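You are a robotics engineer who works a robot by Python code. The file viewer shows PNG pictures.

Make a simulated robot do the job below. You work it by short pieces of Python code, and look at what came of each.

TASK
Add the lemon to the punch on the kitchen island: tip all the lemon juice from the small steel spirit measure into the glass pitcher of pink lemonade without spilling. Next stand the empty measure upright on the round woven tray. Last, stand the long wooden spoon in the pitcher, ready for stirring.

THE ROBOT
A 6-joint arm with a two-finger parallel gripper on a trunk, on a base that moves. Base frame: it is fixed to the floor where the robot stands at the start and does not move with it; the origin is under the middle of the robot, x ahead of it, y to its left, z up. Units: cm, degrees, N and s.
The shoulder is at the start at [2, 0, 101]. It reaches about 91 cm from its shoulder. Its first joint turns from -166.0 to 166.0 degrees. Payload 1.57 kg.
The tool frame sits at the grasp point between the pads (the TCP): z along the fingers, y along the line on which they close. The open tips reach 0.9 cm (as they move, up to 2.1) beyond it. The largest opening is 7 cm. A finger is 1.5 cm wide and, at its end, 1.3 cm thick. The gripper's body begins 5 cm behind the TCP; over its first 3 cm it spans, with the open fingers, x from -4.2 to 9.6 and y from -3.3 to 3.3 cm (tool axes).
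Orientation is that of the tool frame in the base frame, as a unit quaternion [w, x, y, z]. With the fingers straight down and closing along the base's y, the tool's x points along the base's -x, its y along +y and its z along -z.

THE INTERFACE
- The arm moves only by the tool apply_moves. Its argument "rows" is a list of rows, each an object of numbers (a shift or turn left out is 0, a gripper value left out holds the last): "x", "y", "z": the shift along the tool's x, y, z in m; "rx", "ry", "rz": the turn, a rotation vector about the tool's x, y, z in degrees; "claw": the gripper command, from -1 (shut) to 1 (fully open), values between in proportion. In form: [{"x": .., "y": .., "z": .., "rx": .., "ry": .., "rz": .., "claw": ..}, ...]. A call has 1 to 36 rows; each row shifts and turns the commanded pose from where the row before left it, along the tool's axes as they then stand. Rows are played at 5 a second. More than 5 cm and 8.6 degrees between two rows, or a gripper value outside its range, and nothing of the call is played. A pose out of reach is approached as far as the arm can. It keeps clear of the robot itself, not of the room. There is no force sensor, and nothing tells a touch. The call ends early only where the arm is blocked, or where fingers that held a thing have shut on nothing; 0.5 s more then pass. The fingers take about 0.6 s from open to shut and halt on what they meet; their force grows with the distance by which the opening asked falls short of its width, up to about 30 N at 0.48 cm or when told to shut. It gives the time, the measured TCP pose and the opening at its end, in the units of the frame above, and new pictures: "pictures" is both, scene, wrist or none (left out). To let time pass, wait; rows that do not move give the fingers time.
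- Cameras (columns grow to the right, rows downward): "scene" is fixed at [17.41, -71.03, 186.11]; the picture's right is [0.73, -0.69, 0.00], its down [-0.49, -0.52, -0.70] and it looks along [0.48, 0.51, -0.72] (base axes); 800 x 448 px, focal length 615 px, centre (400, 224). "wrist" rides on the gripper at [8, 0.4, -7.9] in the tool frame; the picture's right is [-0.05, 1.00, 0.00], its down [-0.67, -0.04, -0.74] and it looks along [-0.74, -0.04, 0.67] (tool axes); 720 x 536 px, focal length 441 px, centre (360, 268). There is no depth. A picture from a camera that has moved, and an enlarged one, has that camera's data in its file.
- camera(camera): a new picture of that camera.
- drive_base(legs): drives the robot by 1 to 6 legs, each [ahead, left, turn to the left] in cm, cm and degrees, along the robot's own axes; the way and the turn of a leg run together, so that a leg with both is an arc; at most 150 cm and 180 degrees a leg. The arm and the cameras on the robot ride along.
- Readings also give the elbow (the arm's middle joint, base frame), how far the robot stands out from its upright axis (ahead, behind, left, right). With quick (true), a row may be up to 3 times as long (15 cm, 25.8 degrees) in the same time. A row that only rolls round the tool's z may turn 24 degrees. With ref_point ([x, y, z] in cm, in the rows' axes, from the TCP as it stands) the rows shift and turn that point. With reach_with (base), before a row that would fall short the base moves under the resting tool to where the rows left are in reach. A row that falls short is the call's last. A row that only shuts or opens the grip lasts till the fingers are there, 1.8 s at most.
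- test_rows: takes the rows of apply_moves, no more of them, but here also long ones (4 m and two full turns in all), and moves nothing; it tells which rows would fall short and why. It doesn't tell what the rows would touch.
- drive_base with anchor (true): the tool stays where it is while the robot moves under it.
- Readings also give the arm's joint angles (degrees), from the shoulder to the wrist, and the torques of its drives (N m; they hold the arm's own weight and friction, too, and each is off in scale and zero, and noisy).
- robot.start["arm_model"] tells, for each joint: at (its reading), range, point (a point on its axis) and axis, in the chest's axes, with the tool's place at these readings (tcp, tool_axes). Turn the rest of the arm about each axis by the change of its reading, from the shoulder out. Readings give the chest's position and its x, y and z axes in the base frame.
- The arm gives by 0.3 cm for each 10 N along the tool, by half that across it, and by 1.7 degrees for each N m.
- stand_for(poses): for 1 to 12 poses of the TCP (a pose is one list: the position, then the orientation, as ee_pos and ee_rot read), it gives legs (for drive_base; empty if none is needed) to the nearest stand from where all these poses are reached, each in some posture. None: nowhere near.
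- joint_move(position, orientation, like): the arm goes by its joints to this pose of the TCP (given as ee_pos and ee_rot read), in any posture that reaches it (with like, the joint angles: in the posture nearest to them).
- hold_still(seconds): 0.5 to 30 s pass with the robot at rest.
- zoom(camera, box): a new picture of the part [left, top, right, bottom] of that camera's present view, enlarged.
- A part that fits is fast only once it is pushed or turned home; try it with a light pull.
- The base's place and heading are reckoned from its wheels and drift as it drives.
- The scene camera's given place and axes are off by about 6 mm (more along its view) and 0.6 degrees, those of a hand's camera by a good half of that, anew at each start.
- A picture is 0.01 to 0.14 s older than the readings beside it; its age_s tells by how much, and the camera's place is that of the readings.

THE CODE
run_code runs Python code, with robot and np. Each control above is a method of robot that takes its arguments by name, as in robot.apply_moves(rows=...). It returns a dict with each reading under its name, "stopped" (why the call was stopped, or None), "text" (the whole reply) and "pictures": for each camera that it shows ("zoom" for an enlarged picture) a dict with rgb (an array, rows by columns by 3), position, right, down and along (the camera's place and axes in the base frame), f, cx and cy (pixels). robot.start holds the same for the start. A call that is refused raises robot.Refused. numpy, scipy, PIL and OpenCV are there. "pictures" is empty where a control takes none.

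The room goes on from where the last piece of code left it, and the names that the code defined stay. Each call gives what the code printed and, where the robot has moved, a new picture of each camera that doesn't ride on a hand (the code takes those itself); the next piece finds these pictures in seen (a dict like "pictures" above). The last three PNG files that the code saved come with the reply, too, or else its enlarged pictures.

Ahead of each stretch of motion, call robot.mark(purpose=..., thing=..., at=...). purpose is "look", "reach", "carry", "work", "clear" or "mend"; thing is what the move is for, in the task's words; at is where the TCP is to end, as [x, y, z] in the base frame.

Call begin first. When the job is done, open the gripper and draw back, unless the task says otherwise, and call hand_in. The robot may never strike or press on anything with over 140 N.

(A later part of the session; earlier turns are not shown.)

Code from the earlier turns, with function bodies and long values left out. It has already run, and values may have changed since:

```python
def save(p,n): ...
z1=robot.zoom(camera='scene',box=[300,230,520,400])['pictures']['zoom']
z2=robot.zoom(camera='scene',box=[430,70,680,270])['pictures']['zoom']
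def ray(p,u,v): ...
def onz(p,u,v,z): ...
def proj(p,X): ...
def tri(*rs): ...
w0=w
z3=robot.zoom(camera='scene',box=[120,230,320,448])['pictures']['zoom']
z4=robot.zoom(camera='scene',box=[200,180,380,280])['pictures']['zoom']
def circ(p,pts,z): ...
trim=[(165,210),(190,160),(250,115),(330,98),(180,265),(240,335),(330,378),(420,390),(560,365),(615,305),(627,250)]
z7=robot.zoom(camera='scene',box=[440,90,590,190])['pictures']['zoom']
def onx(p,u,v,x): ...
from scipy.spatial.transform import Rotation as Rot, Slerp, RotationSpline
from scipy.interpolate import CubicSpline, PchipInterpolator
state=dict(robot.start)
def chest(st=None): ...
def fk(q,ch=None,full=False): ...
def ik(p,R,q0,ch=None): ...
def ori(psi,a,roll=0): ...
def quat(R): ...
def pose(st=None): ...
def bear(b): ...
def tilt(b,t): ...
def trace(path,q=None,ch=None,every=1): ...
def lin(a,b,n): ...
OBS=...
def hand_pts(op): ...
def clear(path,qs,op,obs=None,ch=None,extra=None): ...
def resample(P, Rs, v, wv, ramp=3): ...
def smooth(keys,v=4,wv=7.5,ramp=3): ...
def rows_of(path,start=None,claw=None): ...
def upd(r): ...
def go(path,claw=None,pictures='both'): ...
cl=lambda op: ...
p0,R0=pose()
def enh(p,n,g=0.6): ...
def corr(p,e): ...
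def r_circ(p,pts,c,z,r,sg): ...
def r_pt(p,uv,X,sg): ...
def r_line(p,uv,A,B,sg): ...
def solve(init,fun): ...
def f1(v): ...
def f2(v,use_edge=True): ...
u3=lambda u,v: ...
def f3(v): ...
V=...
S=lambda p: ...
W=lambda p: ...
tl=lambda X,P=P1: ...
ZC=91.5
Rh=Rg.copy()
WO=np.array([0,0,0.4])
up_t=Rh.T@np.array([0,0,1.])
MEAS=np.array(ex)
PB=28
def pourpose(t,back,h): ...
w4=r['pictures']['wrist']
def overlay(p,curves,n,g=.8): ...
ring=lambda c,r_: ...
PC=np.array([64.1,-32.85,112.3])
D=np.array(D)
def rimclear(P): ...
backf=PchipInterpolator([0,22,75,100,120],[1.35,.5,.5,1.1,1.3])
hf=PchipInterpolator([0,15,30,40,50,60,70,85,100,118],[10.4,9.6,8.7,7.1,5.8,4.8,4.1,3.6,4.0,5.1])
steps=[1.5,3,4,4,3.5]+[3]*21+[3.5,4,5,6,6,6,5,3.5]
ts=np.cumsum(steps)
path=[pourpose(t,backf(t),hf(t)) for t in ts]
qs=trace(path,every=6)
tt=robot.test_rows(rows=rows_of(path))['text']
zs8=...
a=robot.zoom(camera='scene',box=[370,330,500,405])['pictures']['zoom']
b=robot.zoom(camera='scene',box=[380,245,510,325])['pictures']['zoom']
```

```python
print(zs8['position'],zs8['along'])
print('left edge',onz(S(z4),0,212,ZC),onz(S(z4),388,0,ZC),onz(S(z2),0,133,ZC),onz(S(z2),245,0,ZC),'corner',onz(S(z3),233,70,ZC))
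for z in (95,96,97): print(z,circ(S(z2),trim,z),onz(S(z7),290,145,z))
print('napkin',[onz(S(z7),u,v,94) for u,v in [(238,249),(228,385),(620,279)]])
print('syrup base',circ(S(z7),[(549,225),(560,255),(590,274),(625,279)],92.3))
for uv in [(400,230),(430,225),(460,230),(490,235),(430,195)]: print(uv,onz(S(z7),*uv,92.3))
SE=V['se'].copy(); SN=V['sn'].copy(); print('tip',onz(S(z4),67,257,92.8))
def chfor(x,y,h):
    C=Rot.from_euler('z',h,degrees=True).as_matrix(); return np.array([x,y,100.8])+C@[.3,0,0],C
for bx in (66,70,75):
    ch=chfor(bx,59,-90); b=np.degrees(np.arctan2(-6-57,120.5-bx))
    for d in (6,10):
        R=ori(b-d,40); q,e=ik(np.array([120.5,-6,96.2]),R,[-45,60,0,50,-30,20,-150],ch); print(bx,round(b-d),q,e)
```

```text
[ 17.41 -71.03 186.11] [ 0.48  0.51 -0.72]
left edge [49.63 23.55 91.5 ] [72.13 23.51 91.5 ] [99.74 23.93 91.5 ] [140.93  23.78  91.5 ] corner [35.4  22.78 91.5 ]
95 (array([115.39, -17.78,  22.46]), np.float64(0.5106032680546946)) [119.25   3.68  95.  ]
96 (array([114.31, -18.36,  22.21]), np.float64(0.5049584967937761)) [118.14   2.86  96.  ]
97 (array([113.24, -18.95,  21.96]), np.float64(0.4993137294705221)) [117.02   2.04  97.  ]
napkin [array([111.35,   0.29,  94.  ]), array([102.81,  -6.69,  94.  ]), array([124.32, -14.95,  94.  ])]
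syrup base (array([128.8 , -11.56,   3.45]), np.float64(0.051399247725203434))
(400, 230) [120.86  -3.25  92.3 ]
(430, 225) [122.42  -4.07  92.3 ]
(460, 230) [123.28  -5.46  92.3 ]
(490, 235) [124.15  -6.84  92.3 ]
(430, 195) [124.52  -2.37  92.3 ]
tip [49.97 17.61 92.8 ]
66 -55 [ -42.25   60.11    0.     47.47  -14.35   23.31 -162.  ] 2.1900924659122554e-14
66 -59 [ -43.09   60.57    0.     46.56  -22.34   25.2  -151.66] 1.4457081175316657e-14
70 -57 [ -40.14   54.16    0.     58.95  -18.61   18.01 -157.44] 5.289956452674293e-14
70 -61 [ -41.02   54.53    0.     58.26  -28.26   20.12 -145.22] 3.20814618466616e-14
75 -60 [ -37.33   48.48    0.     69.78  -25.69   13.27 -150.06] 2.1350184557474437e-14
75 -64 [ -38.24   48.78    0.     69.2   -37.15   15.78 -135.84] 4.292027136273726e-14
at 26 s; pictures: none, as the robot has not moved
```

```python
CP=(np.array([50.,24,120]),ori(12,40))
k1=pourpose(80,.8,5.5); k2=pourpose(45,.8,8.5)
keys=[pose(),k1,k2,(np.array([59,-23,123.]),tilt(PB+15,12)@ori(-55,40)),(np.array([56,-2,122.5]),ori(-24,40)),CP]
path=smooth(keys,4.5,8.2)
qs=trace(path,every=3); print(len(path),clear(path[3:],qs[3:],2.3,extra=MEAS)); print(np.round([rimclear(P) for P in path[:16]],1))
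tt=robot.test_rows(rows=rows_of(path))['text']; print(tt)
wq=robot.camera(camera='wrist')['pictures']['wrist']; save(wq,'wq.png')
if 'every row is in reach' in tt and min(rimclear(P) for P in path)>1.0:
    robot.mark(purpose='carry',thing='empty measure to the round woven tray',at=[121.0,-5.0,96.2])
    r=go(path); w6=r['pictures']['wrist']; P6=pose(); enh(w6,'w6.png',.8)
    a=robot.zoom(camera='scene',box=[330,245,530,405])['pictures']['zoom']; save(a,'a.png')
```

```text
0 [ 59.6 -34.8 121.3] [  16.   44.   69. -113.   91. -171.] wrist [ 62. -17. 114.]  
3 [ 58.8 -35.3 119.6] [  16.   44.   65.  -99.   89. -159.] wrist [ 63. -17. 117.]  
6 [ 58.7 -35.4 118.9] [  16.   43.   60.  -85.   86. -148.] wrist [ 63. -17. 121.]  
9 [ 58.8 -35.3 118.8] [  17.   39.   58.  -70.   80. -137.] wrist [ 61. -18. 126.]  
12 [ 59.  -30.  121.3] [  15.   27.   69.  -57.   66. -129.] wrist [ 56. -14. 132.]  
15 [ 58.7 -18.2 123. ] [   7.   14.   83.  -45.   53. -124.] wrist [ 50.  -6. 135.]  
18 [ 56.6  -5.4 122.6] [  -2.    3.   96.  -38.   42. -129.] wrist [ 44.   2. 135.]  
21 [ 54.2   7.3 121.9] [ -15.   -1.  102.  -33.   36. -134.] wrist [ 40.  10. 134.]  
24 [ 51.1  19.9 120.6] [ -28.   -1.  104.  -30.   32. -139.] wrist [ 37.  18. 133.]  
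26 [ 50.  24. 120.] [ -32.    0.  104.  -30.   31. -141.] wrist [ 36.  21. 132.]  
27 {'glass1': (6.7, 0, 82), 'glass2': (11.0, 0, 111), 'glass3': (11.3, 0, 110), 'bottle': (7.2, 3, 87), 'pitcher': (2.6, 0, 38), 'phandle': (4.5, 0, 80), 'spout': (3.9, 0, 63), 'counter': (15.3, 0, 120)}
[ 1.7  1.7  1.8  2.   2.4  3.1  3.3  3.4  3.5  3.3  2.9  3.4  4.6  6.1
  7.9 10.6]
every row is in reach
{'stopped': None, 'time_s': 35.1, 'ee_pos': [50.51, 24.0, 120.13], 'gripper_width': 2.25, 'joint angles': [-31.6, 0.8, 0.0, 102.4, -29.2, 32.0, -141.4], 'joint torques': [0.19, -13.21, -0.26, -10.14, -0.51, -0.83, 0.09]}
err [ 0.51 -0.    0.13] [ 0.05  0.17 -0.19]
at 35 s; pictures: scene, wq.png, w6.png, a.png
```

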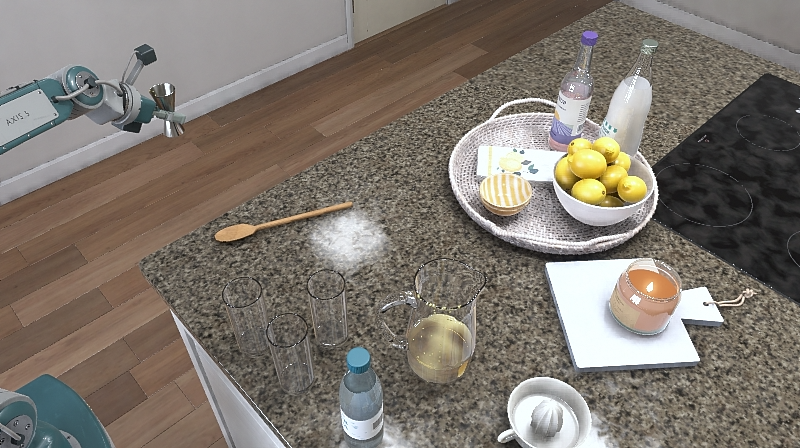

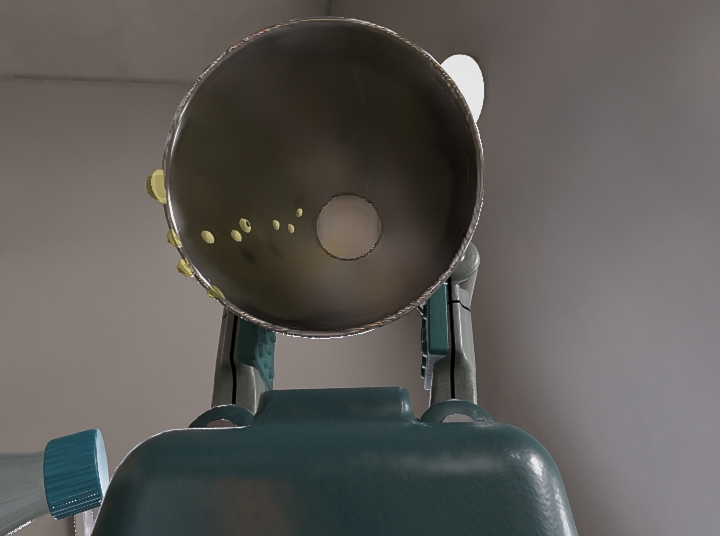

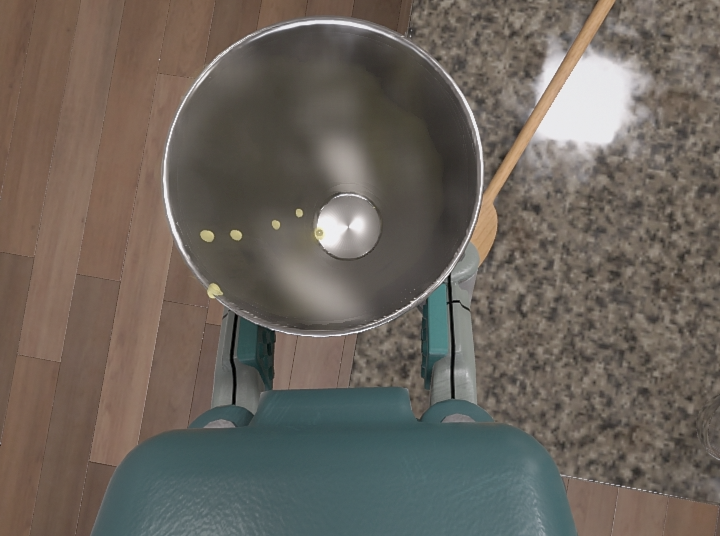

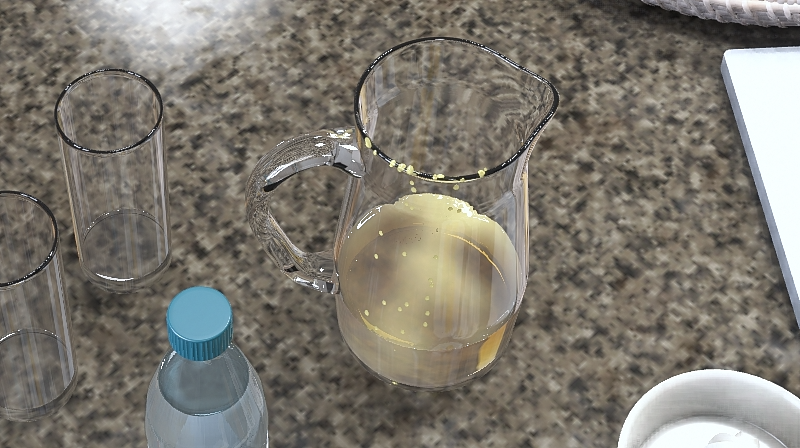

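```python
print('left edge',onz(W(w6),411,3,ZC),onz(W(w6),351,385,ZC),'front',onz(W(w6),565,475,ZC),onz(W(w6),715,502,ZC))
print('spoon line',onz(W(w6),606,3,92.25),onz(W(w6),492,190,92.4))
print(state['robot x, y, heading'],state['stands out'])
r=upd(robot.drive_base(legs=[[-3.4,23.7,0],[0,61.3,-90],[3.3,31.6,0]]))
print(r['text']); s7=r['pictures']['scene']; print({k:v for k,v in s7.items() if k!='rgb'})
w7=robot.camera(camera='wrist')['pictures']['wrist']; P7=pose(); enh(w7,'w7.png',.8)
```

```text
left edge [74.62 24.36 91.5 ] [39.85 24.02 91.5 ] front [35.47  4.47 91.5 ] [35.52 -8.22 91.5 ]
spoon line [76.5   7.59 92.25] [58.75 14.74 92.4 ]
[-0.22, -0.06, 0.0] [53.0, 32.6, 30.1, 28.5]
{'stopped': None, 'time_s': 46.1, 'ee_pos': [89.52, 5.51, 120.1], 'gripper_width': 2.25, 'joint angles': [-31.6, 0.8, 0.0, 102.6, -29.3, 32.0, -141.2], 'joint torques': [0.46, -11.79, -0.13, -11.04, -0.45, -0.71, 0.14]}
time_s: 46.1
ee_pos: [89.52, 5.51, 120.1]
ee_rot: [0.271, 0.693, -0.585, 0.322]
gripper_width: 2.25
joint angles: [-31.6, 0.8, 0.0, 102.6, -29.3, 32.0, -141.2]
joint torques: [0.46, -11.79, -0.13, -11.04, -0.45, -0.71, 0.14]
elbow: [69.23, 50.97, 137.41]
robot x, y, heading: [67.4, 56.81, -91.9]
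stands out: [52.9, 37.0, 31.3, 29.8]
chest position: [67.31, 56.62, 100.81]
chest axes: [[-0.0358, -0.9994, -0.0008], [0.9994, -0.0358, -0.0015], [0.0014, -0.0009, 1.0]]
cut short: leg 2
{'position': array([ 17.41, -71.03, 186.11]), 'right': array([ 0.73, -0.69,  0.  ]), 'down': array([-0.49, -0.52, -0.7 ]), 'along': array([ 0.48,  0.51, -0.72]), 'f': 615.4, 'cx': 400.0, 'cy': 224.0, 'age_s': 0.051}
at 46 s; pictures: scene, w7.png
```

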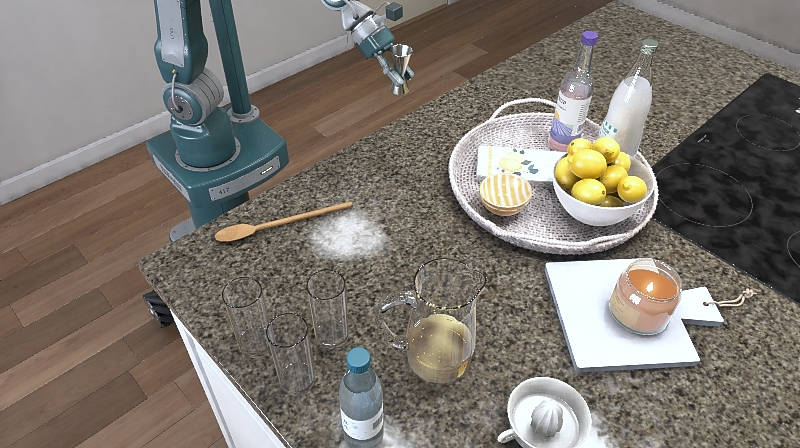

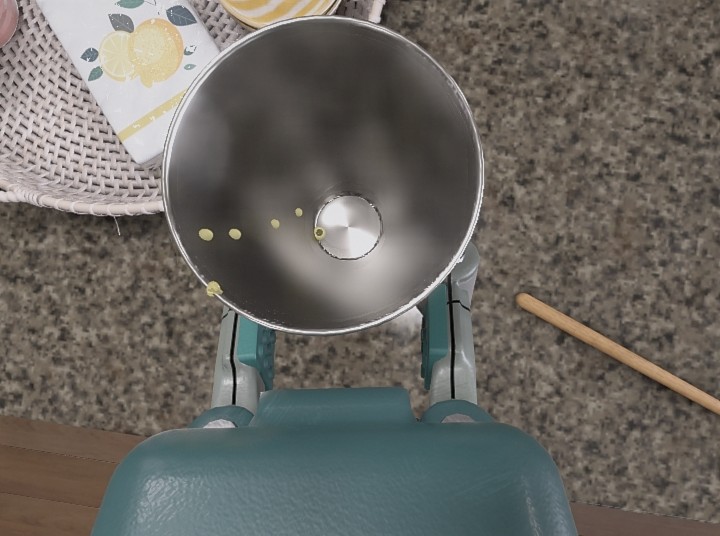

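```python
Ww=W(w7)
print('edge',onz(Ww,0,415,ZC),onz(Ww,145,436,ZC),onz(Ww,572,503,ZC),onz(Ww,718,524,ZC))
print('spoon',onz(Ww,518,298,92.2),onz(Ww,718,405,92.3))
print('napkin corner',onz(Ww,140,167,94),onz(Ww,36,3,94))
zw7=robot.zoom(camera='wrist',box=[0,0,320,238])['pictures']['zoom']; save(zw7,'zw7.png')
zs9=robot.zoom(camera='scene',box=[310,0,490,100])['pictures']['zoom']; save(zs9,'zs9.png')
zs10=robot.zoom(camera='scene',box=[460,110,590,183])['pictures']['zoom']; save(zs10,'zs10.png')
print(proj(S(zs9),P7[0]+P7[1]@(WO+5.2*up_t)))
```

```text
edge [121.4   22.96  91.5 ] [107.77  22.93  91.5 ] [69.83 23.29 91.5 ] [57.6  23.24 91.5 ]
spoon [76.66  6.38 92.2 ] [59.26 13.14 92.3 ]
napkin corner [110.21  -0.63  94.  ] [121.48 -13.85  94.  ]
[394.62 232.52]
at 49 s; pictures: zw7.png, zs9.png, zs10.png
```

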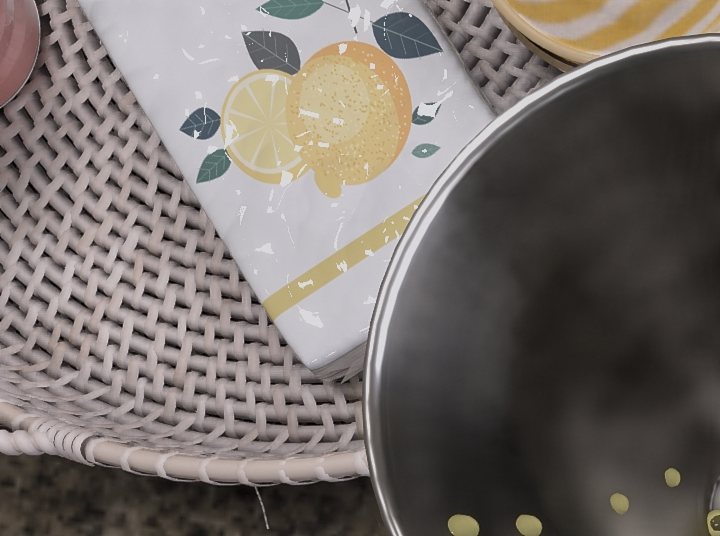

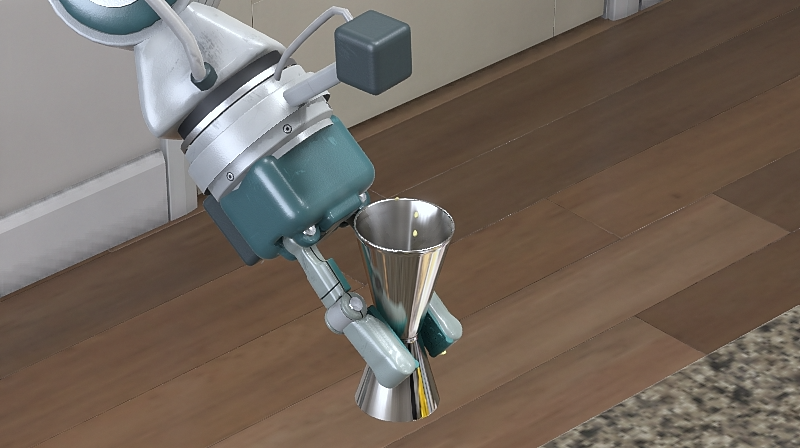

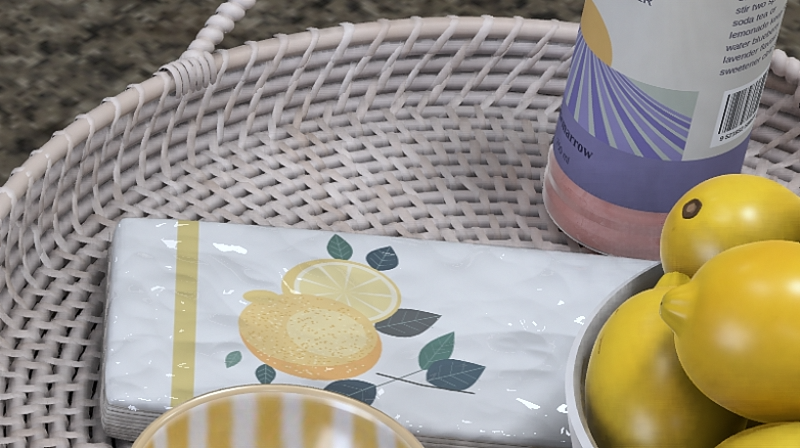

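```python
DR=np.array([-.8,-.85,0])
def So(p):
    c=S(p); c['position']=c['position']+DR; return c
for n,a,b in [('leaf',(213,167),(340,247)),('leaf2',(426,150),(233,359)),('stripe',(268,311),(188,222)),('knot',(65,440),(190,72))]:
    print(n,tri(ray(W(zw7),*a),ray(So(zs10),*b)))
print('flat edge',[onz(So(zs10),u,v,92.3) for u,v in [(260,170),(330,135),(430,115),(520,115)]])
OBS2={k:(x-.8,y-.85,r_,t) for k,(x,y,r_,t) in OBS.items()}
OBS2.update(syrup=(128,-12.5,3.8,124),bowl=(114,-30.5,10.8,111),small=(100.5,-16.5,5.7,98),knot=(118,1.8,1.2,97),h1=(121,1.5,1.2,99.5),h2=(124,0.5,1.2,100.5),h3=(127,-1,1.2,101))
SPOT=np.array([120.0,-5.8]); Rp=ori(-57,40)
A=(np.r_[SPOT,92.3+3.6+6]-Rp@WO,Rp)
p,R=pose()
path=smooth([(p,R),(np.array([108,-1,113]),ori(-64,40)),A],3.6,6)
qs=trace(path,every=3); print(len(path),clear(path,qs,2.3,obs=OBS2,extra=MEAS))
tt=robot.test_rows(rows=rows_of(path+[(A[0]-[0,0,6],Rp)]))['text']; print(tt)
if 'every row is in reach' in tt:
    robot.mark(purpose='carry',thing='empty measure to the round woven tray',at=[119.8,-5.5,96.2])
    r=go(path); w8=r['pictures']['wrist']; P8=pose(); enh(w8,'w8.png',.8)
    zs11=robot.zoom(camera='scene',box=[445,75,605,175])['pictures']['zoom']; save(zs11,'zs11.png')
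```

```text
leaf (array([114.96,  -7.95,  94.59]), [0.003323300974462539, 0.003323300974429724])
leaf2 (array([106.88,  -9.48,  94.6 ]), [0.023194897813563403, 0.02319489781353935])
stripe (array([112.2 ,  -2.78,  94.28]), [0.04819696851055015, 0.048196968510550324])
knot (array([118.95,   3.1 ,  94.83]), [0.03504146542438993, 0.03504146542444545])
flat edge [array([118.85,  -1.05,  92.3 ]), array([122.71,  -1.46,  92.3 ]), array([126.77,  -3.36,  92.3 ]), array([129.49,  -5.84,  92.3 ])]
0 [ 90.6   5.1 119.9] [ -32.    2.  102.  -29.   32. -142.] wrist [ 88.  19. 132.]  
3 [ 98.9   2.3 117.4] [ -37.   12.   93.  -26.   29. -146.] wrist [ 94.  16. 130.]  
6 [107.7  -0.9 113.2] [ -41.   25.   81.  -23.   26. -151.] wrist [101.  12. 125.]  
9 [115.4  -3.8 107.1] [ -44.   40.   68.  -20.   25. -155.] wrist [108.   9. 119.]  
12 [119.8  -5.5 102.2] [ -45.   50.   57.  -18.   24. -157.] wrist [112.   7. 114.]  
13 {'glass1': (40.3, 0, 76), 'glass2': (50.2, 0, 76), 'glass3': (47.4, 0, 76), 'bottle': (55.2, 0, 76), 'pitcher': (39.2, 0, 76), 'phandle': (43.6, 0, 76), 'spout': (44.2, 0, 76), 'syrup': (4.0, 12, 63), 'bowl': (10.9, 12, 69), 'small': (13.0, 9, 90), 'knot': (4.8, 11, 86), 'h1': (2.8, 12, 0), 'h2': (3.5, 12, 75), 'h3': (4.7, 12, 72), 'counter': (6.8, 12, 83)}
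every row is in reach
{'stopped': None, 'time_s': 56.0, 'ee_pos': [119.77, -5.69, 102.22], 'gripper_width': 2.25, 'joint angles': [-44.9, 49.5, 0.0, 57.6, -18.9, 24.3, -156.0], 'joint torques': [0.69, -26.78, -0.09, -9.84, -0.15, -0.79, 0.07]}
err [-0.06 -0.15  0.06] [ 0.01 -0.16 -0.31]
at 56 s; pictures: scene, w8.png, zs11.png
```

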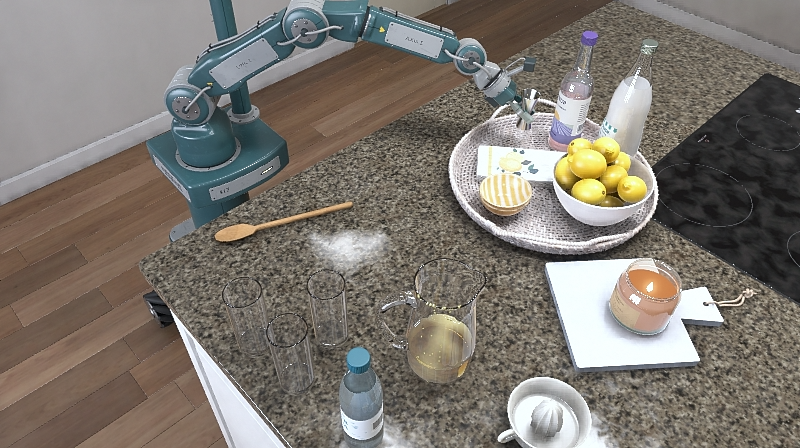

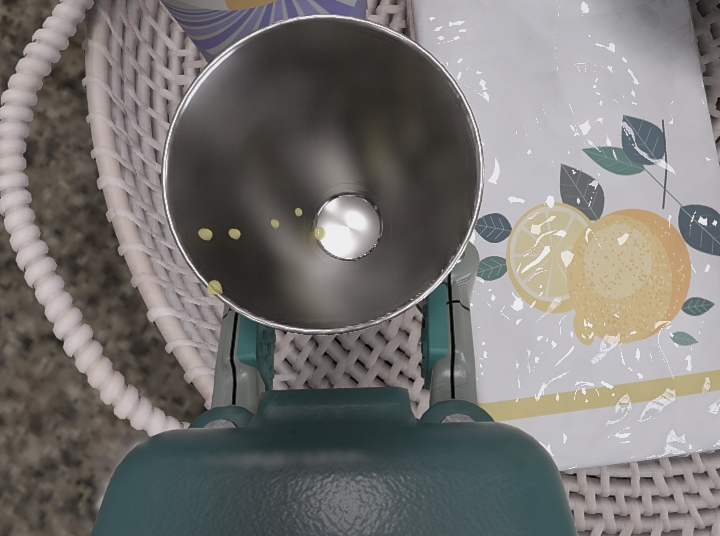

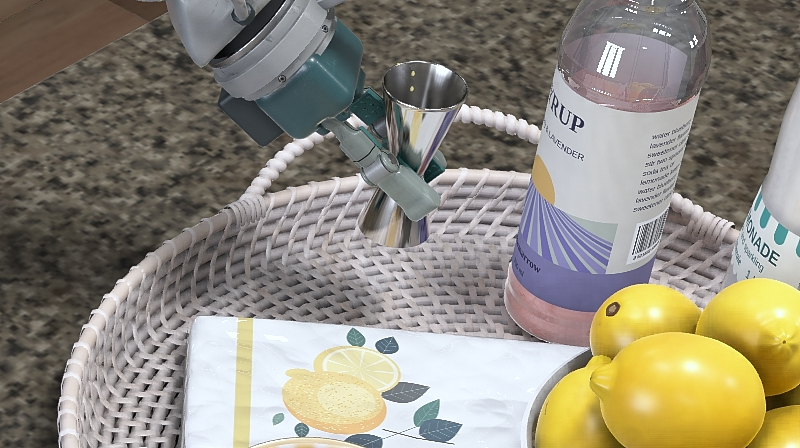

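```python
from scipy.ndimage import map_coordinates, gaussian_filter
for n,a,b,c in [('leaf',(213,167),(340,247),(491,268)),('leaf2',(426,150),(233,359),(684,338)),('leaf3',(201,123),(382,259),(493,228))]:
    print(n,tri(ray(W(zw7),*a),ray(W(w8),*c)),tri(ray(So(zs10),*b),ray(W(w8),*c)))
def samp(p,X):
    g=np.asarray(p['rgb'],float).mean(2); uv=proj(p,X); return map_coordinates(g,[uv[...,1],uv[...,0]],order=1)
def ncc(a,b): a=a-a.mean();b=b-b.mean(); return float((a*b).sum()/np.sqrt((a*a).sum()*(b*b).sum()))
uv=[(u,v) for u in range(282,418,2) for v in range(338,385,2)]
W8,W7=W(w8),W(zw7); o=W8['position']; dd=np.array([ray(W8,*x)[1] for x in uv])
bl=W8['position']-W7['position']; lat=np.cross(bl,[0,0,1]); lat/=np.linalg.norm(lat)
res=[]
for z in np.arange(91,94,.05):
    X=o+dd*((z-o[2])/dd[:,2])[:,None]; a=samp(W8,X)
    res.append(max((round(ncc(a,samp(W7,X+lat*e)),2),round(z,2),round(e,2)) for e in np.arange(-.4,.41,.05)))
print(sorted(res)[::-1][:12])
print('rim in hand',tl(np.r_[circ(W8,[(161,175),(208,59),(324,14),(439,62),(484,172),(436,287),(320,333),(205,286)],P8[0][2]+4.9)[0][:2],P8[0][2]+4.9],P8),WO+5.2*up_t, circ(W8,[(161,175),(324,14),(484,172),(320,333)],P8[0][2]+4.9))
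# handle curve: match scene rays to the wrist curve
hc=np.array([(165,425),(125,400),(85,350),(45,280),(18,210),(10,130),(30,60),(60,5)],float); hc=np.array([np.interp(np.linspace(0,7,150),range(8),hc[:,k]) for k in (0,1)]).T
for a in [(303,120),(325,92),(360,66),(410,49),(470,45)]:
    e,X=min(((tri(ray(So(z7),*a),ray(W8,*h))[1][0],tuple(tri(ray(So(z7),*a),ray(W8,*h))[0])) for h in hc)); print(np.array(X),round(e,2))
print('napkin edge',onz(W8,412,10,94.4),onz(W8,478,400,94.4))
```

```text
leaf (array([114.93,  -7.9 ,  94.65]), [0.02513021935436456, 0.025130219354352768]) (array([114.94,  -7.91,  94.58]), [0.036532384986992995, 0.0365323849869972])
leaf2 (array([106.88,  -9.41,  94.55]), [0.07106682938017499, 0.07106682938016953]) (array([106.94,  -9.39,  94.55]), [0.06118075402103162, 0.061180754021031264])
leaf3 (array([115.65,  -9.45,  94.62]), [0.10753105607411156, 0.10753105607411004]) (array([115.67,  -9.4 ,  94.48]), [0.028235153422025826, 0.02823515342200596])
[(0.76, np.float64(92.3), np.float64(0.2)), (0.74, np.float64(92.25), np.float64(0.15)), (0.7, np.float64(92.35), np.float64(0.2)), (0.66, np.float64(92.2), np.float64(0.15)), (0.61, np.float64(92.4), np.float64(0.2)), (0.56, np.float64(92.15), np.float64(0.2)), (0.53, np.float64(92.45), np.float64(0.15)), (0.52, np.float64(93.6), np.float64(-0.1)), (0.52, np.float64(93.55), np.float64(-0.1)), (0.5, np.float64(93.65), np.float64(-0.1)), (0.48, np.float64(93.7), np.float64(-0.1)), (0.48, np.float64(93.5), np.float64(-0.1))]
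rim in hand [ 3.94 -0.1  -2.92] [ 3.98 -0.   -2.94] (array([120.  ,  -5.89,   2.13]), np.float64(0.01003770003303961))
[123.8    5.97  92.31] 0.12
[122.97   4.2   95.58] 0.08
[124.36   3.22  97.23] 0.01
[126.77   1.79  97.96] 0.02
[130.08   0.12  97.54] 0.01
napkin edge [123.24 -15.74  94.4 ] [112.62  -2.95  94.4 ]
at 56 s; pictures: none, as the robot has not moved
```

```python
Rp=ori(-57,39.6); B=(np.array([119.75,-5.55,96.08]),Rp)
p,R=pose()
path=[(p+(B[0]-p)*t,Rp) for t in (.12,.34,.58,.77,.89,.96,1)]
robot.mark(purpose='carry',thing='empty measure to the round woven tray',at=list(map(float,B[0])))
r=go(path); w9=r['pictures']['wrist']; P9=pose(); enh(w9,'w9.png',.8)
zs12=robot.zoom(camera='scene',box=[460,100,590,173])['pictures']['zoom']; save(zs12,'zs12.png')
```

```text
{'stopped': None, 'time_s': 57.8, 'ee_pos': [119.65, -5.52, 96.39], 'gripper_width': 2.19, 'joint angles': [-44.8, 52.4, 0.0, 61.8, -24.8, 17.3, -150.0], 'joint torques': [0.96, -22.34, -0.2, -8.07, -0.18, -0.46, 0.11]}
err [-0.1   0.03  0.31] [0.17 0.03 0.34]
at 58 s; pictures: scene, w9.png, zs12.png
```

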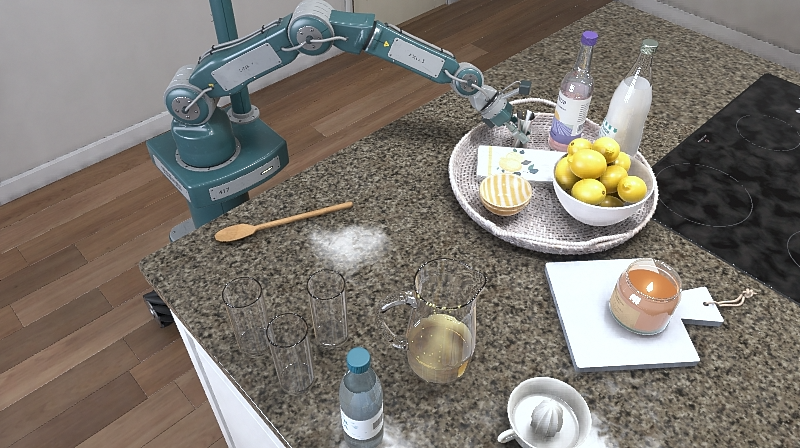

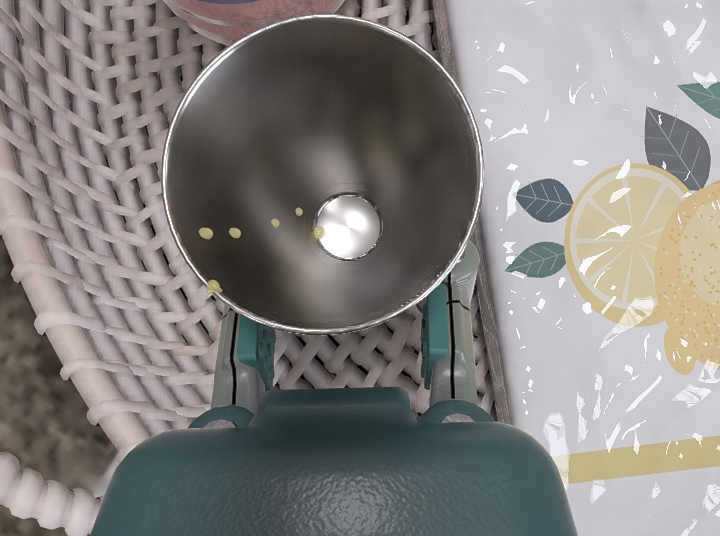

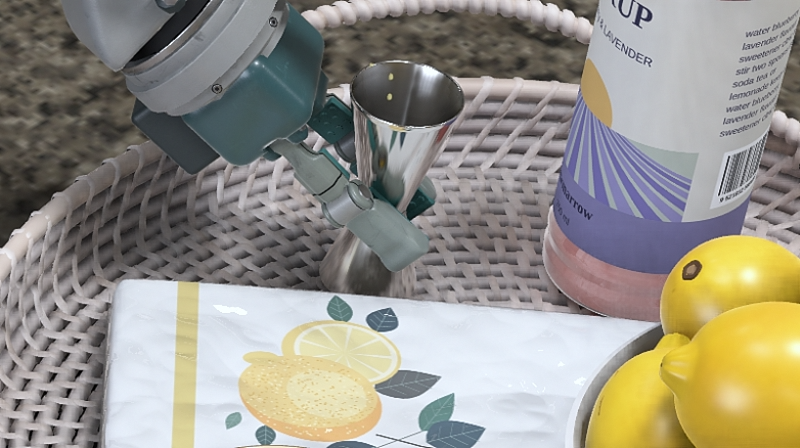

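```python
PCo=PC+DR; SEo=np.array([76.66,6.38,92.2]); SB=158.8
OBS2.update(measure=(120,-5.9,2.2,101.3),h1=(121,3,1.2,97.5),h2=(124.4,3,1.2,98),h3=(127,1.8,1.2,98.7),knot=(119,3,1.2,96))
for z in (91.8,92.2,92.6,93): print(z,[round(float(np.linalg.norm(onz(S(z1),u,v,z)[:2]-PC[:2])),2) for u,v in [(440,253),(487,252),(520,268),(545,292),(553,308)]])
Rs=ori(SB,90); GS=SEo+4.8*bear(SB); GS[2]=93.8
p,R=pose(); back=p-8*R[:,2]
sl=Slerp([0,1],Rot.from_matrix([R,Rs]))
keys=[(p,R),(p-4*R[:,2],R),(back,R),(np.array([106,7,109]),sl(.25).as_matrix()),(np.array([86,9.5,109]),sl(.7).as_matrix()),(GS+[0,0,6.5],Rs)]
pathA=smooth(keys,4.2,8.2)
qs=trace(pathA,every=3); print(len(pathA),clear(pathA[2:],qs[2:],4.2,obs=OBS2))
L=24.6; HZ=1.55; HB=-115
def spoonpose(d,z,s_):
    R=ori(HB,-s_,180); tip=np.r_[PCo[:2],z]+d*bear(HB); return (tip-R@np.array([L,0,HZ]),R)
E=spoonpose(-1.8,115,22); F=spoonpose(3.4,92.6,20)
sl=Slerp([0,1],Rot.from_matrix([Rs,E[1]]))
keysB=[(GS,Rs),(GS+[0,0,8],Rs),(np.array([72,4,119]),sl(.22).as_matrix()),(np.array([71,-6,134]),sl(.6).as_matrix()),(E[0]+[1,5,1.0],sl(.88).as_matrix()),E]
pathB=smooth(keysB,4,7.5); pathC=smooth([E,spoonpose(2.2,104,21.5),F],2.5,5)
SP=np.array([[x,0,HZ,.7] for x in np.linspace(-4.8,16,12)]+[[x,0,HZ,rr] for x,rr in ((18,2),(20,2.7),(22,2.4),(23.6,1))])
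q2=trace(pathB+pathC,qs[-1],every=2); print(len(pathB),clear(pathB[2:],q2[2:],1.3,obs=OBS2,extra=SP)); print(clear(pathC,q2[len(pathB):],3,obs=OBS2))
print(np.array([P[0]+P[1]@[L,0,HZ] for P in pathB[::2]]))
```

```text
91.8 [6.72, 6.54, 6.1, 5.82, 5.65]
92.2 [6.46, 6.26, 5.84, 5.63, 5.51]
92.6 [6.21, 5.98, 5.59, 5.45, 5.39]
93 [5.96, 5.69, 5.34, 5.28, 5.27]
0 [119.1  -4.6  97.3] [ -45.   50.   66.  -26.   16. -148.] wrist [111.   8. 109.]  
3 [113.9   2.  104.1] [ -46.   32.   86.  -37.   17. -133.] wrist [106.  15. 116.]  
6 [108.3   6.2 108.5] [ -48.   22.   93.  -40.   30. -109.] wrist [104.  19. 122.]  
9 [101.5   8.  109. ] [-45.  16.  98. -36.  40. -93.] wrist [100.  20. 124.]  
12 [ 94.6   9.  109. ] [-40.  12. 100. -27.  48. -82.] wrist [ 96.  18. 126.]  
15 [ 87.2   9.5 109. ] [-31.   9. 102. -18.  56. -75.] wrist [ 89.  16. 127.]  
18 [ 79.5   9.2 106.4] [-20.  10. 103.  -9.  59. -68.] wrist [ 81.  12. 125.]  
21 [ 73.    8.3 101. ] [ -9.  16. 104.  -1.  59. -64.] wrist [ 73.   9. 120.]  
22 [ 72.2   8.1 100.3] [ -8.  17. 104.   0.  59. -63.] wrist [ 72.   8. 119.]  
23 {'glass1': (24.5, 20, 63), 'glass2': (31.4, 20, 63), 'glass3': (23.9, 20, 63), 'bottle': (42.7, 20, 82), 'pitcher': (31.9, 20, 82), 'phandle': (32.9, 20, 75), 'spout': (38.8, 20, 82), 'syrup': (10.5, 0, 63), 'bowl': (15.6, 0, 69), 'small': (13.3, 0, 76), 'knot': (4.1, 0, 72), 'h1': (3.0, 0, 72), 'h2': (4.6, 0, 72), 'h3': (6.3, 0, 72), 'measure': (3.3, 0, 72), 'counter': (6.6, 20, 72)}
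0 [72.2  8.1 95.1] [ -8.  21. 108.   0.  51. -63.] wrist [ 72.   8. 114.]  
2 [ 72.2   8.1 101.7] [ -8.  16. 103.   0.  61. -63.] wrist [ 72.   8. 121.]  
4 [ 72.1   7.  109.6] [ -7.  10.  98.   2.  65. -61.] wrist [ 71.   9. 129.]  
6 [ 72.1   5.  116.3] [ -5.   6.  95.   6.  60. -57.] wrist [ 70.  12. 134.]  
8 [ 71.9   2.6 122.4] [ -5.   3.  91.   8.  52. -52.] wrist [ 69.  13. 138.]  
10 [ 71.7  -0.1 127.4] [ -5.   2.  89.   8.  42. -45.] wrist [ 69.  14. 140.]  
12 [ 71.3  -3.  131.3] [ -5.   2.  88.   4.  30. -34.] wrist [ 70.  14. 141.]  
14 [ 70.9  -6.5 134.3] [ -6.   5.  86. -12.  16. -12.] wrist [ 71.  12. 140.]  
16 [ 70.5 -10.8 136.6] [ -8.  11.  81. -75.  11.  56.] wrist [ 72.   8. 138.]  
18 [ 69.9 -15.5 138.1] [  -9.   20.   73. -117.   21.  103.] wrist [ 74.   3. 136.]  
20 [ 69.1 -20.1 137.9] [ -10.   32.   61. -127.   34.  118.] wrist [ 75.  -3. 132.]  
22 [ 68.6 -22.4 137.2] [ -10.   39.   52. -127.   39.  121.] wrist [ 76.  -6. 130.]  
24 [ 68.1 -23.3 135.2] [ -10.   41.   52. -130.   40.  124.] wrist [ 76.  -7. 128.]  
26 [ 67.4 -25.  130.9] [  -9.   44.   53. -134.   42.  129.] wrist [ 75.  -9. 124.]  
28 [ 66.8 -26.2 126.5] [  -8.   47.   54. -137.   45.  134.] wrist [ 74. -10. 120.]  
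30 [ 66.4 -27.  122. ] [  -8.   50.   55. -140.   48.  138.] wrist [ 74. -11. 115.]  
32 [ 66.1 -27.7 117.5] [  -7.   54.   56. -142.   50.  142.] wrist [ 74. -11. 111.]  
34 [ 66.  -27.8 115.2] [  -7.   55.   57. -143.   52.  143.] wrist [ 74. -12. 109.]  
23 {'glass1': (10.9, 15, 98), 'glass2': (19.4, 15, 97), 'glass3': (17.8, 12, 97), 'bottle': (15.3, 20, 97), 'pitcher': (2.6, 18, 98), 'phandle': (7.1, 19, 97), 'spout': (4.5, 20, 97), 'syrup': (43.4, 20, 82), 'bowl': (33.5, 20, 71), 'small': (26.7, 0, 83), 'knot': (40.8, 0, 83), 'h1': (42.7, 0, 83), 'h2': (46.0, 0, 83), 'h3': (48.7, 0, 83), 'measure': (42.1, 0, 83), 'counter': (6.0, 0, 96)}
{'glass1': (10.3, 9, 64), 'glass2': (19.3, 9, 63), 'glass3': (24.4, 11, 82), 'bottle': (16.5, 11, 72), 'pitcher': (1.8, 10, 66), 'phandle': (5.6, 11, 63), 'spout': (5.4, 11, 76), 'syrup': (43.4, 0, 82), 'bowl': (28.3, 11, 82), 'small': (18.6, 11, 82), 'knot': (42.7, 11, 82), 'h1': (44.1, 11, 82), 'h2': (47.2, 11, 82), 'h3': (49.2, 11, 82), 'measure': (39.6, 11, 82), 'counter': (10.7, 11, 65)}
[[ 49.25  17.01  93.57]
 [ 49.25  17.01 100.2 ]
 [ 49.96  17.09 105.79]
 [ 51.62  16.23 108.36]
 [ 53.62  13.8  110.24]
 [ 55.86  10.12 111.4 ]
 [ 58.15   5.07 112.14]
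 [ 60.27  -1.55 112.65]
 [ 62.1   -9.64 113.45]
 [ 63.45 -18.53 114.45]
 [ 64.05 -27.62 114.97]
 [ 64.06 -32.07 115.  ]]
at 58 s; pictures: none, as the robot has not moved
```

```python
p,R=pose(); back=p-8*R[:,2]
robot.mark(purpose='clear',thing='empty measure',at=list(map(float,back)))
path=[(p,R)]+[(p-d*R[:,2],R) for d in (.7,2.2,4.4,6.6,8)]
rows=rows_of(path); rows[0]={'claw':cl(4.2)}
r=upd(robot.apply_moves(rows=rows,pictures='wrist')); enh(r['pictures']['wrist'],'w10.png',.8)
p,R=pose(); sl=Slerp([0,1],Rot.from_matrix([R,Rs]))
pathA=smooth([(p,R),(np.array([107,6.5,108]),sl(.22).as_matrix()),(np.array([86,9,108.5]),sl(.7).as_matrix()),(GS+[0,0,5.5],Rs)],4.2,8.3,ramp=2)
qs=trace(pathA,every=0); c=clear(pathA,qs,4.2,obs=OBS2); print(len(pathA),c)
if min(v[0] for v in c.values())>2 and state['gripper_width']>3.8:
    robot.mark(purpose='reach',thing='long wooden spoon',at=list(map(float,GS)))
    r=go(pathA); w11=r['pictures']['wrist']; P11=pose(); enh(w11,'w11.png',.8)
zs13=robot.zoom(camera='scene',box=[460,100,590,173])['pictures']['zoom']; save(zs13,'zs13.png')
```

```text
{'stopped': None, 'time_s': 60.2, 'ee_pos': [116.07, -0.48, 101.21], 'gripper_width': 4.19, 'joint angles': [-45.6, 38.6, 0.0, 79.0, -32.5, 14.6, -141.7], 'joint torques': [0.42, -22.87, -0.16, -10.37, -0.16, -0.65, 0.03]}
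19 {'glass1': (24.5, 18, 63), 'glass2': (31.4, 18, 63), 'glass3': (23.9, 18, 63), 'bottle': (42.6, 18, 82), 'pitcher': (31.7, 18, 82), 'phandle': (32.8, 18, 82), 'spout': (38.6, 18, 82), 'syrup': (11.6, 0, 63), 'bowl': (16.4, 0, 69), 'small': (13.3, 0, 76), 'knot': (4.7, 0, 72), 'h1': (3.8, 0, 72), 'h2': (5.7, 0, 72), 'h3': (7.5, 0, 72), 'measure': (4.2, 0, 72), 'counter': (5.6, 18, 72)}
{'stopped': None, 'time_s': 64.5, 'ee_pos': [72.04, 8.11, 99.35], 'gripper_width': 4.19, 'joint angles': [-8.3, 17.0, 0.0, 105.1, -0.1, 57.4, -62.4], 'joint torques': [0.4, -16.25, -0.45, -8.14, -0.15, 0.1, 0.09]}
err [-0.14 -0.01  0.05] [-0.32  0.18 -0.  ]
at 65 s; pictures: scene, w10.png, w11.png, zs13.png
```

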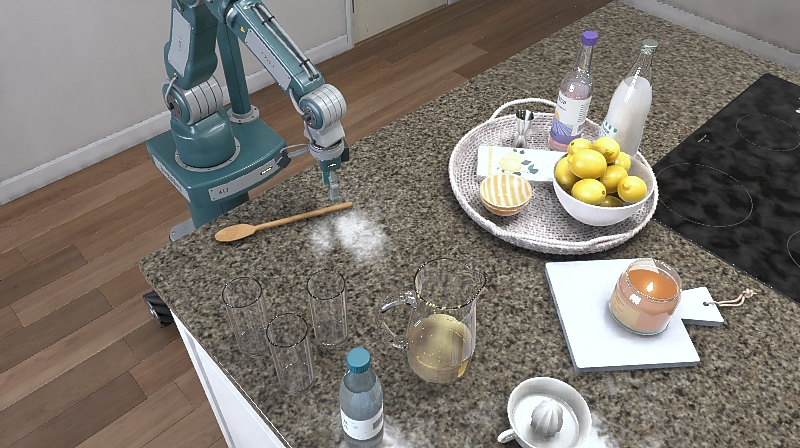

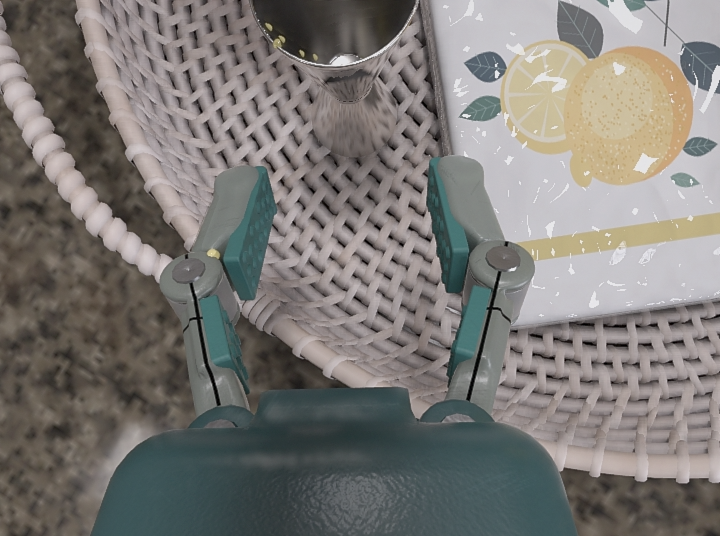

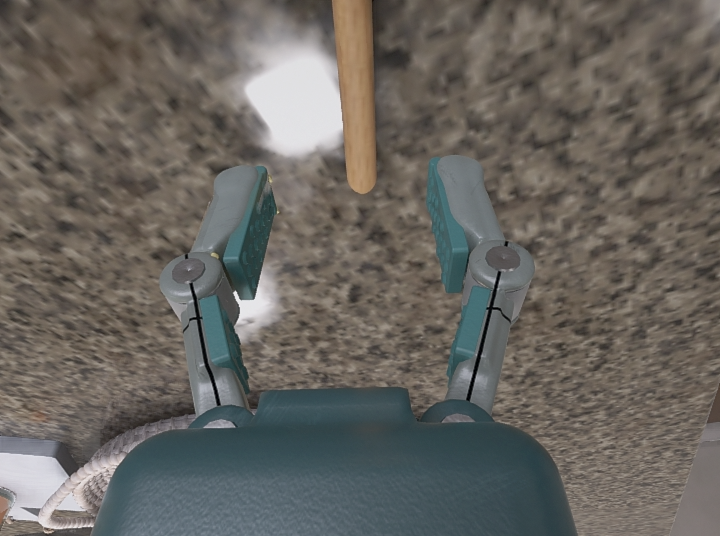

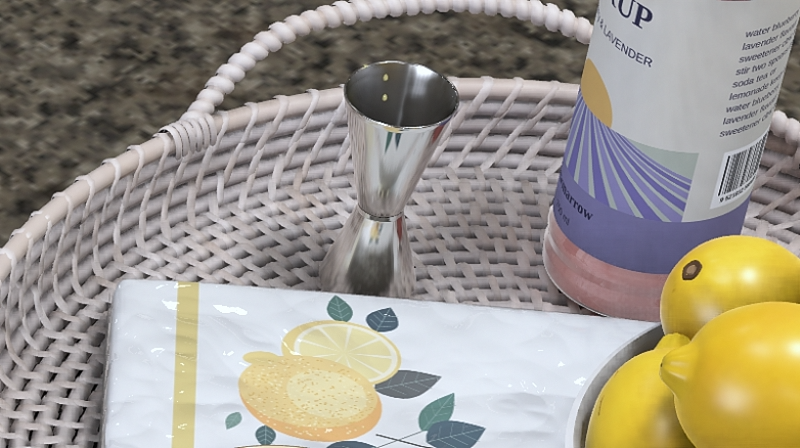

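```python
W11,W7=W(w11),W(w7)
X,e=tri(ray(W11,361,180),ray(W7,524,300)); print('end centre',X,e,tl(X,P11))
for v,(a,b) in ((5,(332,373)),(160,(345,376))):
    A_,B_=onz(W11,a,v,X[2]),onz(W11,b,v,X[2]); print('dia',np.linalg.norm(A_-B_),tl((A_+B_)/2,P11),(A_+B_)/2)
def sweep(Wa,Wb,box,zs):
    uv=[(u,v) for u in range(box[0],box[2],3) for v in range(box[1],box[3],3)]
    Wa=dict(Wa,rgb=gaussian_filter(np.asarray(Wa['rgb'],float),(1.5,1.5,0)))
    o=Wa['position']; dd=np.array([ray(Wa,*x)[1] for x in uv]); res=[]
    for z in zs:
        X=o+dd*((z-o[2])/dd[:,2])[:,None]; a=samp(Wa,X); c=X.mean(0)
        da=(c-o)/(c-o)[2]-(c-Wb['position'])/(c-Wb['position'])[2]; lat=np.cross(da,[0,0,1]); lat/=np.linalg.norm(lat)
        res.append(max((round(ncc(a,samp(Wb,X+lat*e)),2),round(float(z),2),round(float(e),2)) for e in np.arange(-.4,.41,.1)))
    return sorted(res)[::-1][:3]
print(sweep(W11,W7,(400,20,560,140),np.arange(90.5,92.6,.1)))
print(sweep(W11,W7,(80,20,220,140),np.arange(90.5,92.6,.1)))
zs14=robot.zoom(camera='scene',box=[270,150,400,225])['pictures']['zoom']
overlay(So(zs14),[np.array([P11[0]+P11[1]@[a,b,1.85] for a in (-.75,.75) for b in (-2.2,2.2)]+[X])],'zs14.png',1)
```

```text
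end centre [76.07  6.56 91.96] [0.0710541066258839, 0.0710541066258784] [-4.33  0.06  7.39]
dia 1.2851101554362374 [2.42 0.25 7.39] [69.85  9.18 91.96]
dia 1.2721780144367263 [-3.31  0.16  7.39] [75.17  7.02 91.96]
[(0.95, 91.1, -0.2), (0.94, 91.2, -0.2), (0.84, 91.0, -0.2)]
[(0.95, 91.1, -0.1), (0.92, 91.0, -0.1), (0.88, 91.2, -0.1)]
at 68 s; pictures: zs14.png
```

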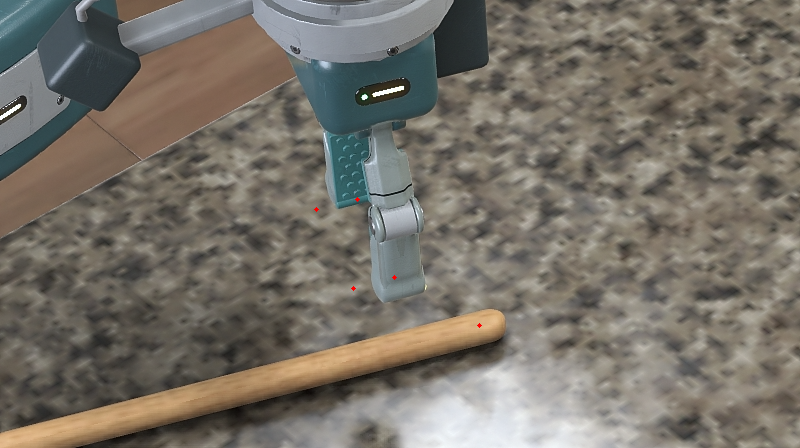

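```python
SB=157.9; Rs=ori(SB,90)
GS=P11[0]+P11[1]@[0,.2,5.75]; GS[2]=93.62
p,R=pose()
path=[(p+(GS-p)*t,Rs) for t in (.15,.42,.7,.9,1)]
robot.mark(purpose='reach',thing='long wooden spoon',at=list(map(float,GS)))
rows=rows_of(path,claw={1:cl(3.0)})+[{'claw':-1}]
r=upd(robot.apply_moves(rows=rows,pictures='both')); w12=r['pictures']['wrist']; P12=pose(); enh(w12,'w12.png',.8)
zs15=robot.zoom(camera='scene',box=[200,170,380,270])['pictures']['zoom']; save(zs15,'zs15.png')
zs16=robot.zoom(camera='scene',box=[270,160,400,235])['pictures']['zoom']; save(zs16,'zs16.png')
```

```text
{'stopped': None, 'time_s': 69.5, 'ee_pos': [72.38, 8.51, 93.62], 'gripper_width': 0.01, 'joint angles': [-8.4, 21.6, 0.0, 108.9, 0.2, 49.7, -61.5], 'joint torques': [0.41, -17.08, -0.07, -7.87, -0.12, 0.04, 0.03]}
at 70 s; pictures: scene, w12.png, zs15.png, zs16.png
```

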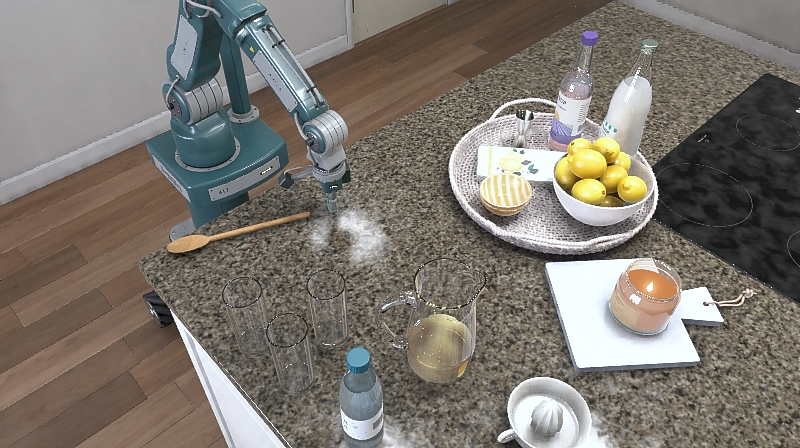

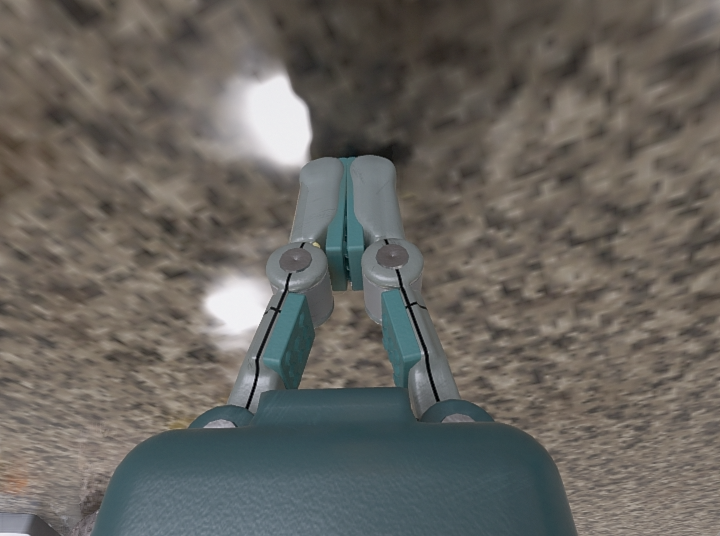

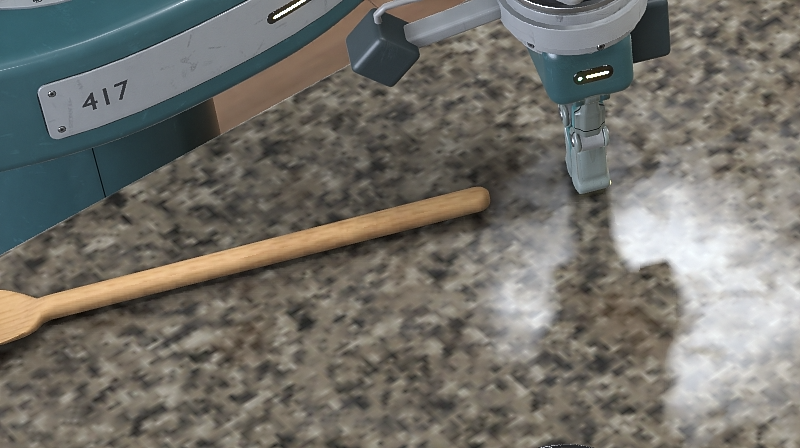

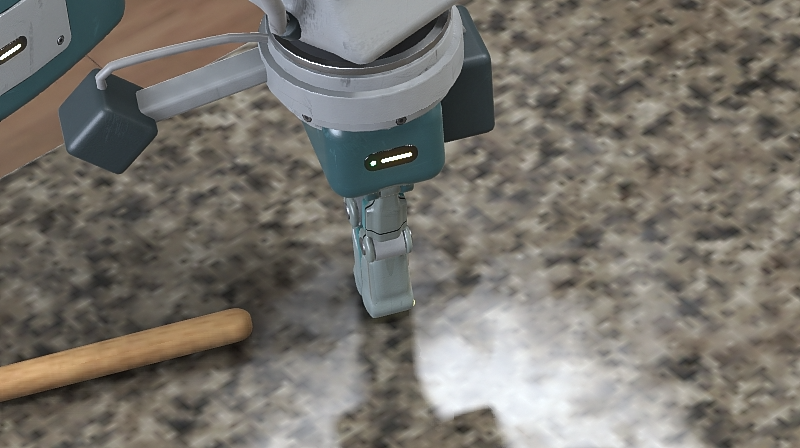

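```python
W12=W(w12)
for box in ((430,30,640,200),(40,30,200,200),(450,220,650,300)):
    print('12-11',sweep(W12,W11,box,np.arange(90.3,92.3,.05)),'12-7',sweep(W12,W7,box,np.arange(90.3,92.3,.1)))
def on_tool_x(Wp,P,u,v,x):
    o,d=ray(Wp,u,v); o=tl(o,P); d=P[1].T@d; return o+d*(x-o[0])/d[0]
print('tip closed',on_tool_x(W12,P12,346,157,.75),'tip 4.2',on_tool_x(W11,P11,264,167,.75),on_tool_x(W11,P11,432,159,.75),'tip 7',on_tool_x(W(w0),(p0,R0),204,192,.75),on_tool_x(W(w0),(p0,R0),493,179,.75))
zs17=robot.zoom(camera='scene',box=[140,180,350,290])['pictures']['zoom']; save(zs17,'zs17.png')
zs18=robot.zoom(camera='scene',box=[140,205,270,280])['pictures']['zoom']; save(zs18,'zs18.png')
zw12=robot.zoom(camera='wrist',box=[240,130,460,310])['pictures']['zoom']; enh(zw12,'zw12.png',.7)
```

```text
12-11 [(0.65, 92.05, 0.1), (0.65, 92.0, 0.1), (0.65, 91.95, 0.1)] 12-7 [(0.81, 91.3, -0.2), (0.75, 91.4, -0.2), (0.73, 91.2, -0.2)]
12-11 [(0.27, 91.55, -0.1), (0.26, 91.75, -0.1), (0.26, 91.7, -0.1)] 12-7 [(0.94, 91.2, -0.1), (0.93, 91.3, -0.1), (0.79, 91.1, -0.1)]
12-11 [(0.81, 91.65, -0.0), (0.8, 91.7, -0.0), (0.8, 91.6, -0.0)] 12-7 [(0.43, 91.3, -0.2), (0.38, 91.4, -0.2), (0.35, 91.2, -0.2)]
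tip closed [ 0.75 -0.14  1.81] tip 4.2 [ 0.75 -2.07  1.4 ] [0.75 2.16 1.37] tip 7 [ 0.75 -3.46  0.68] [0.75 3.49 0.63]
at 73 s; pictures: zs17.png, zs18.png, zw12.png
```

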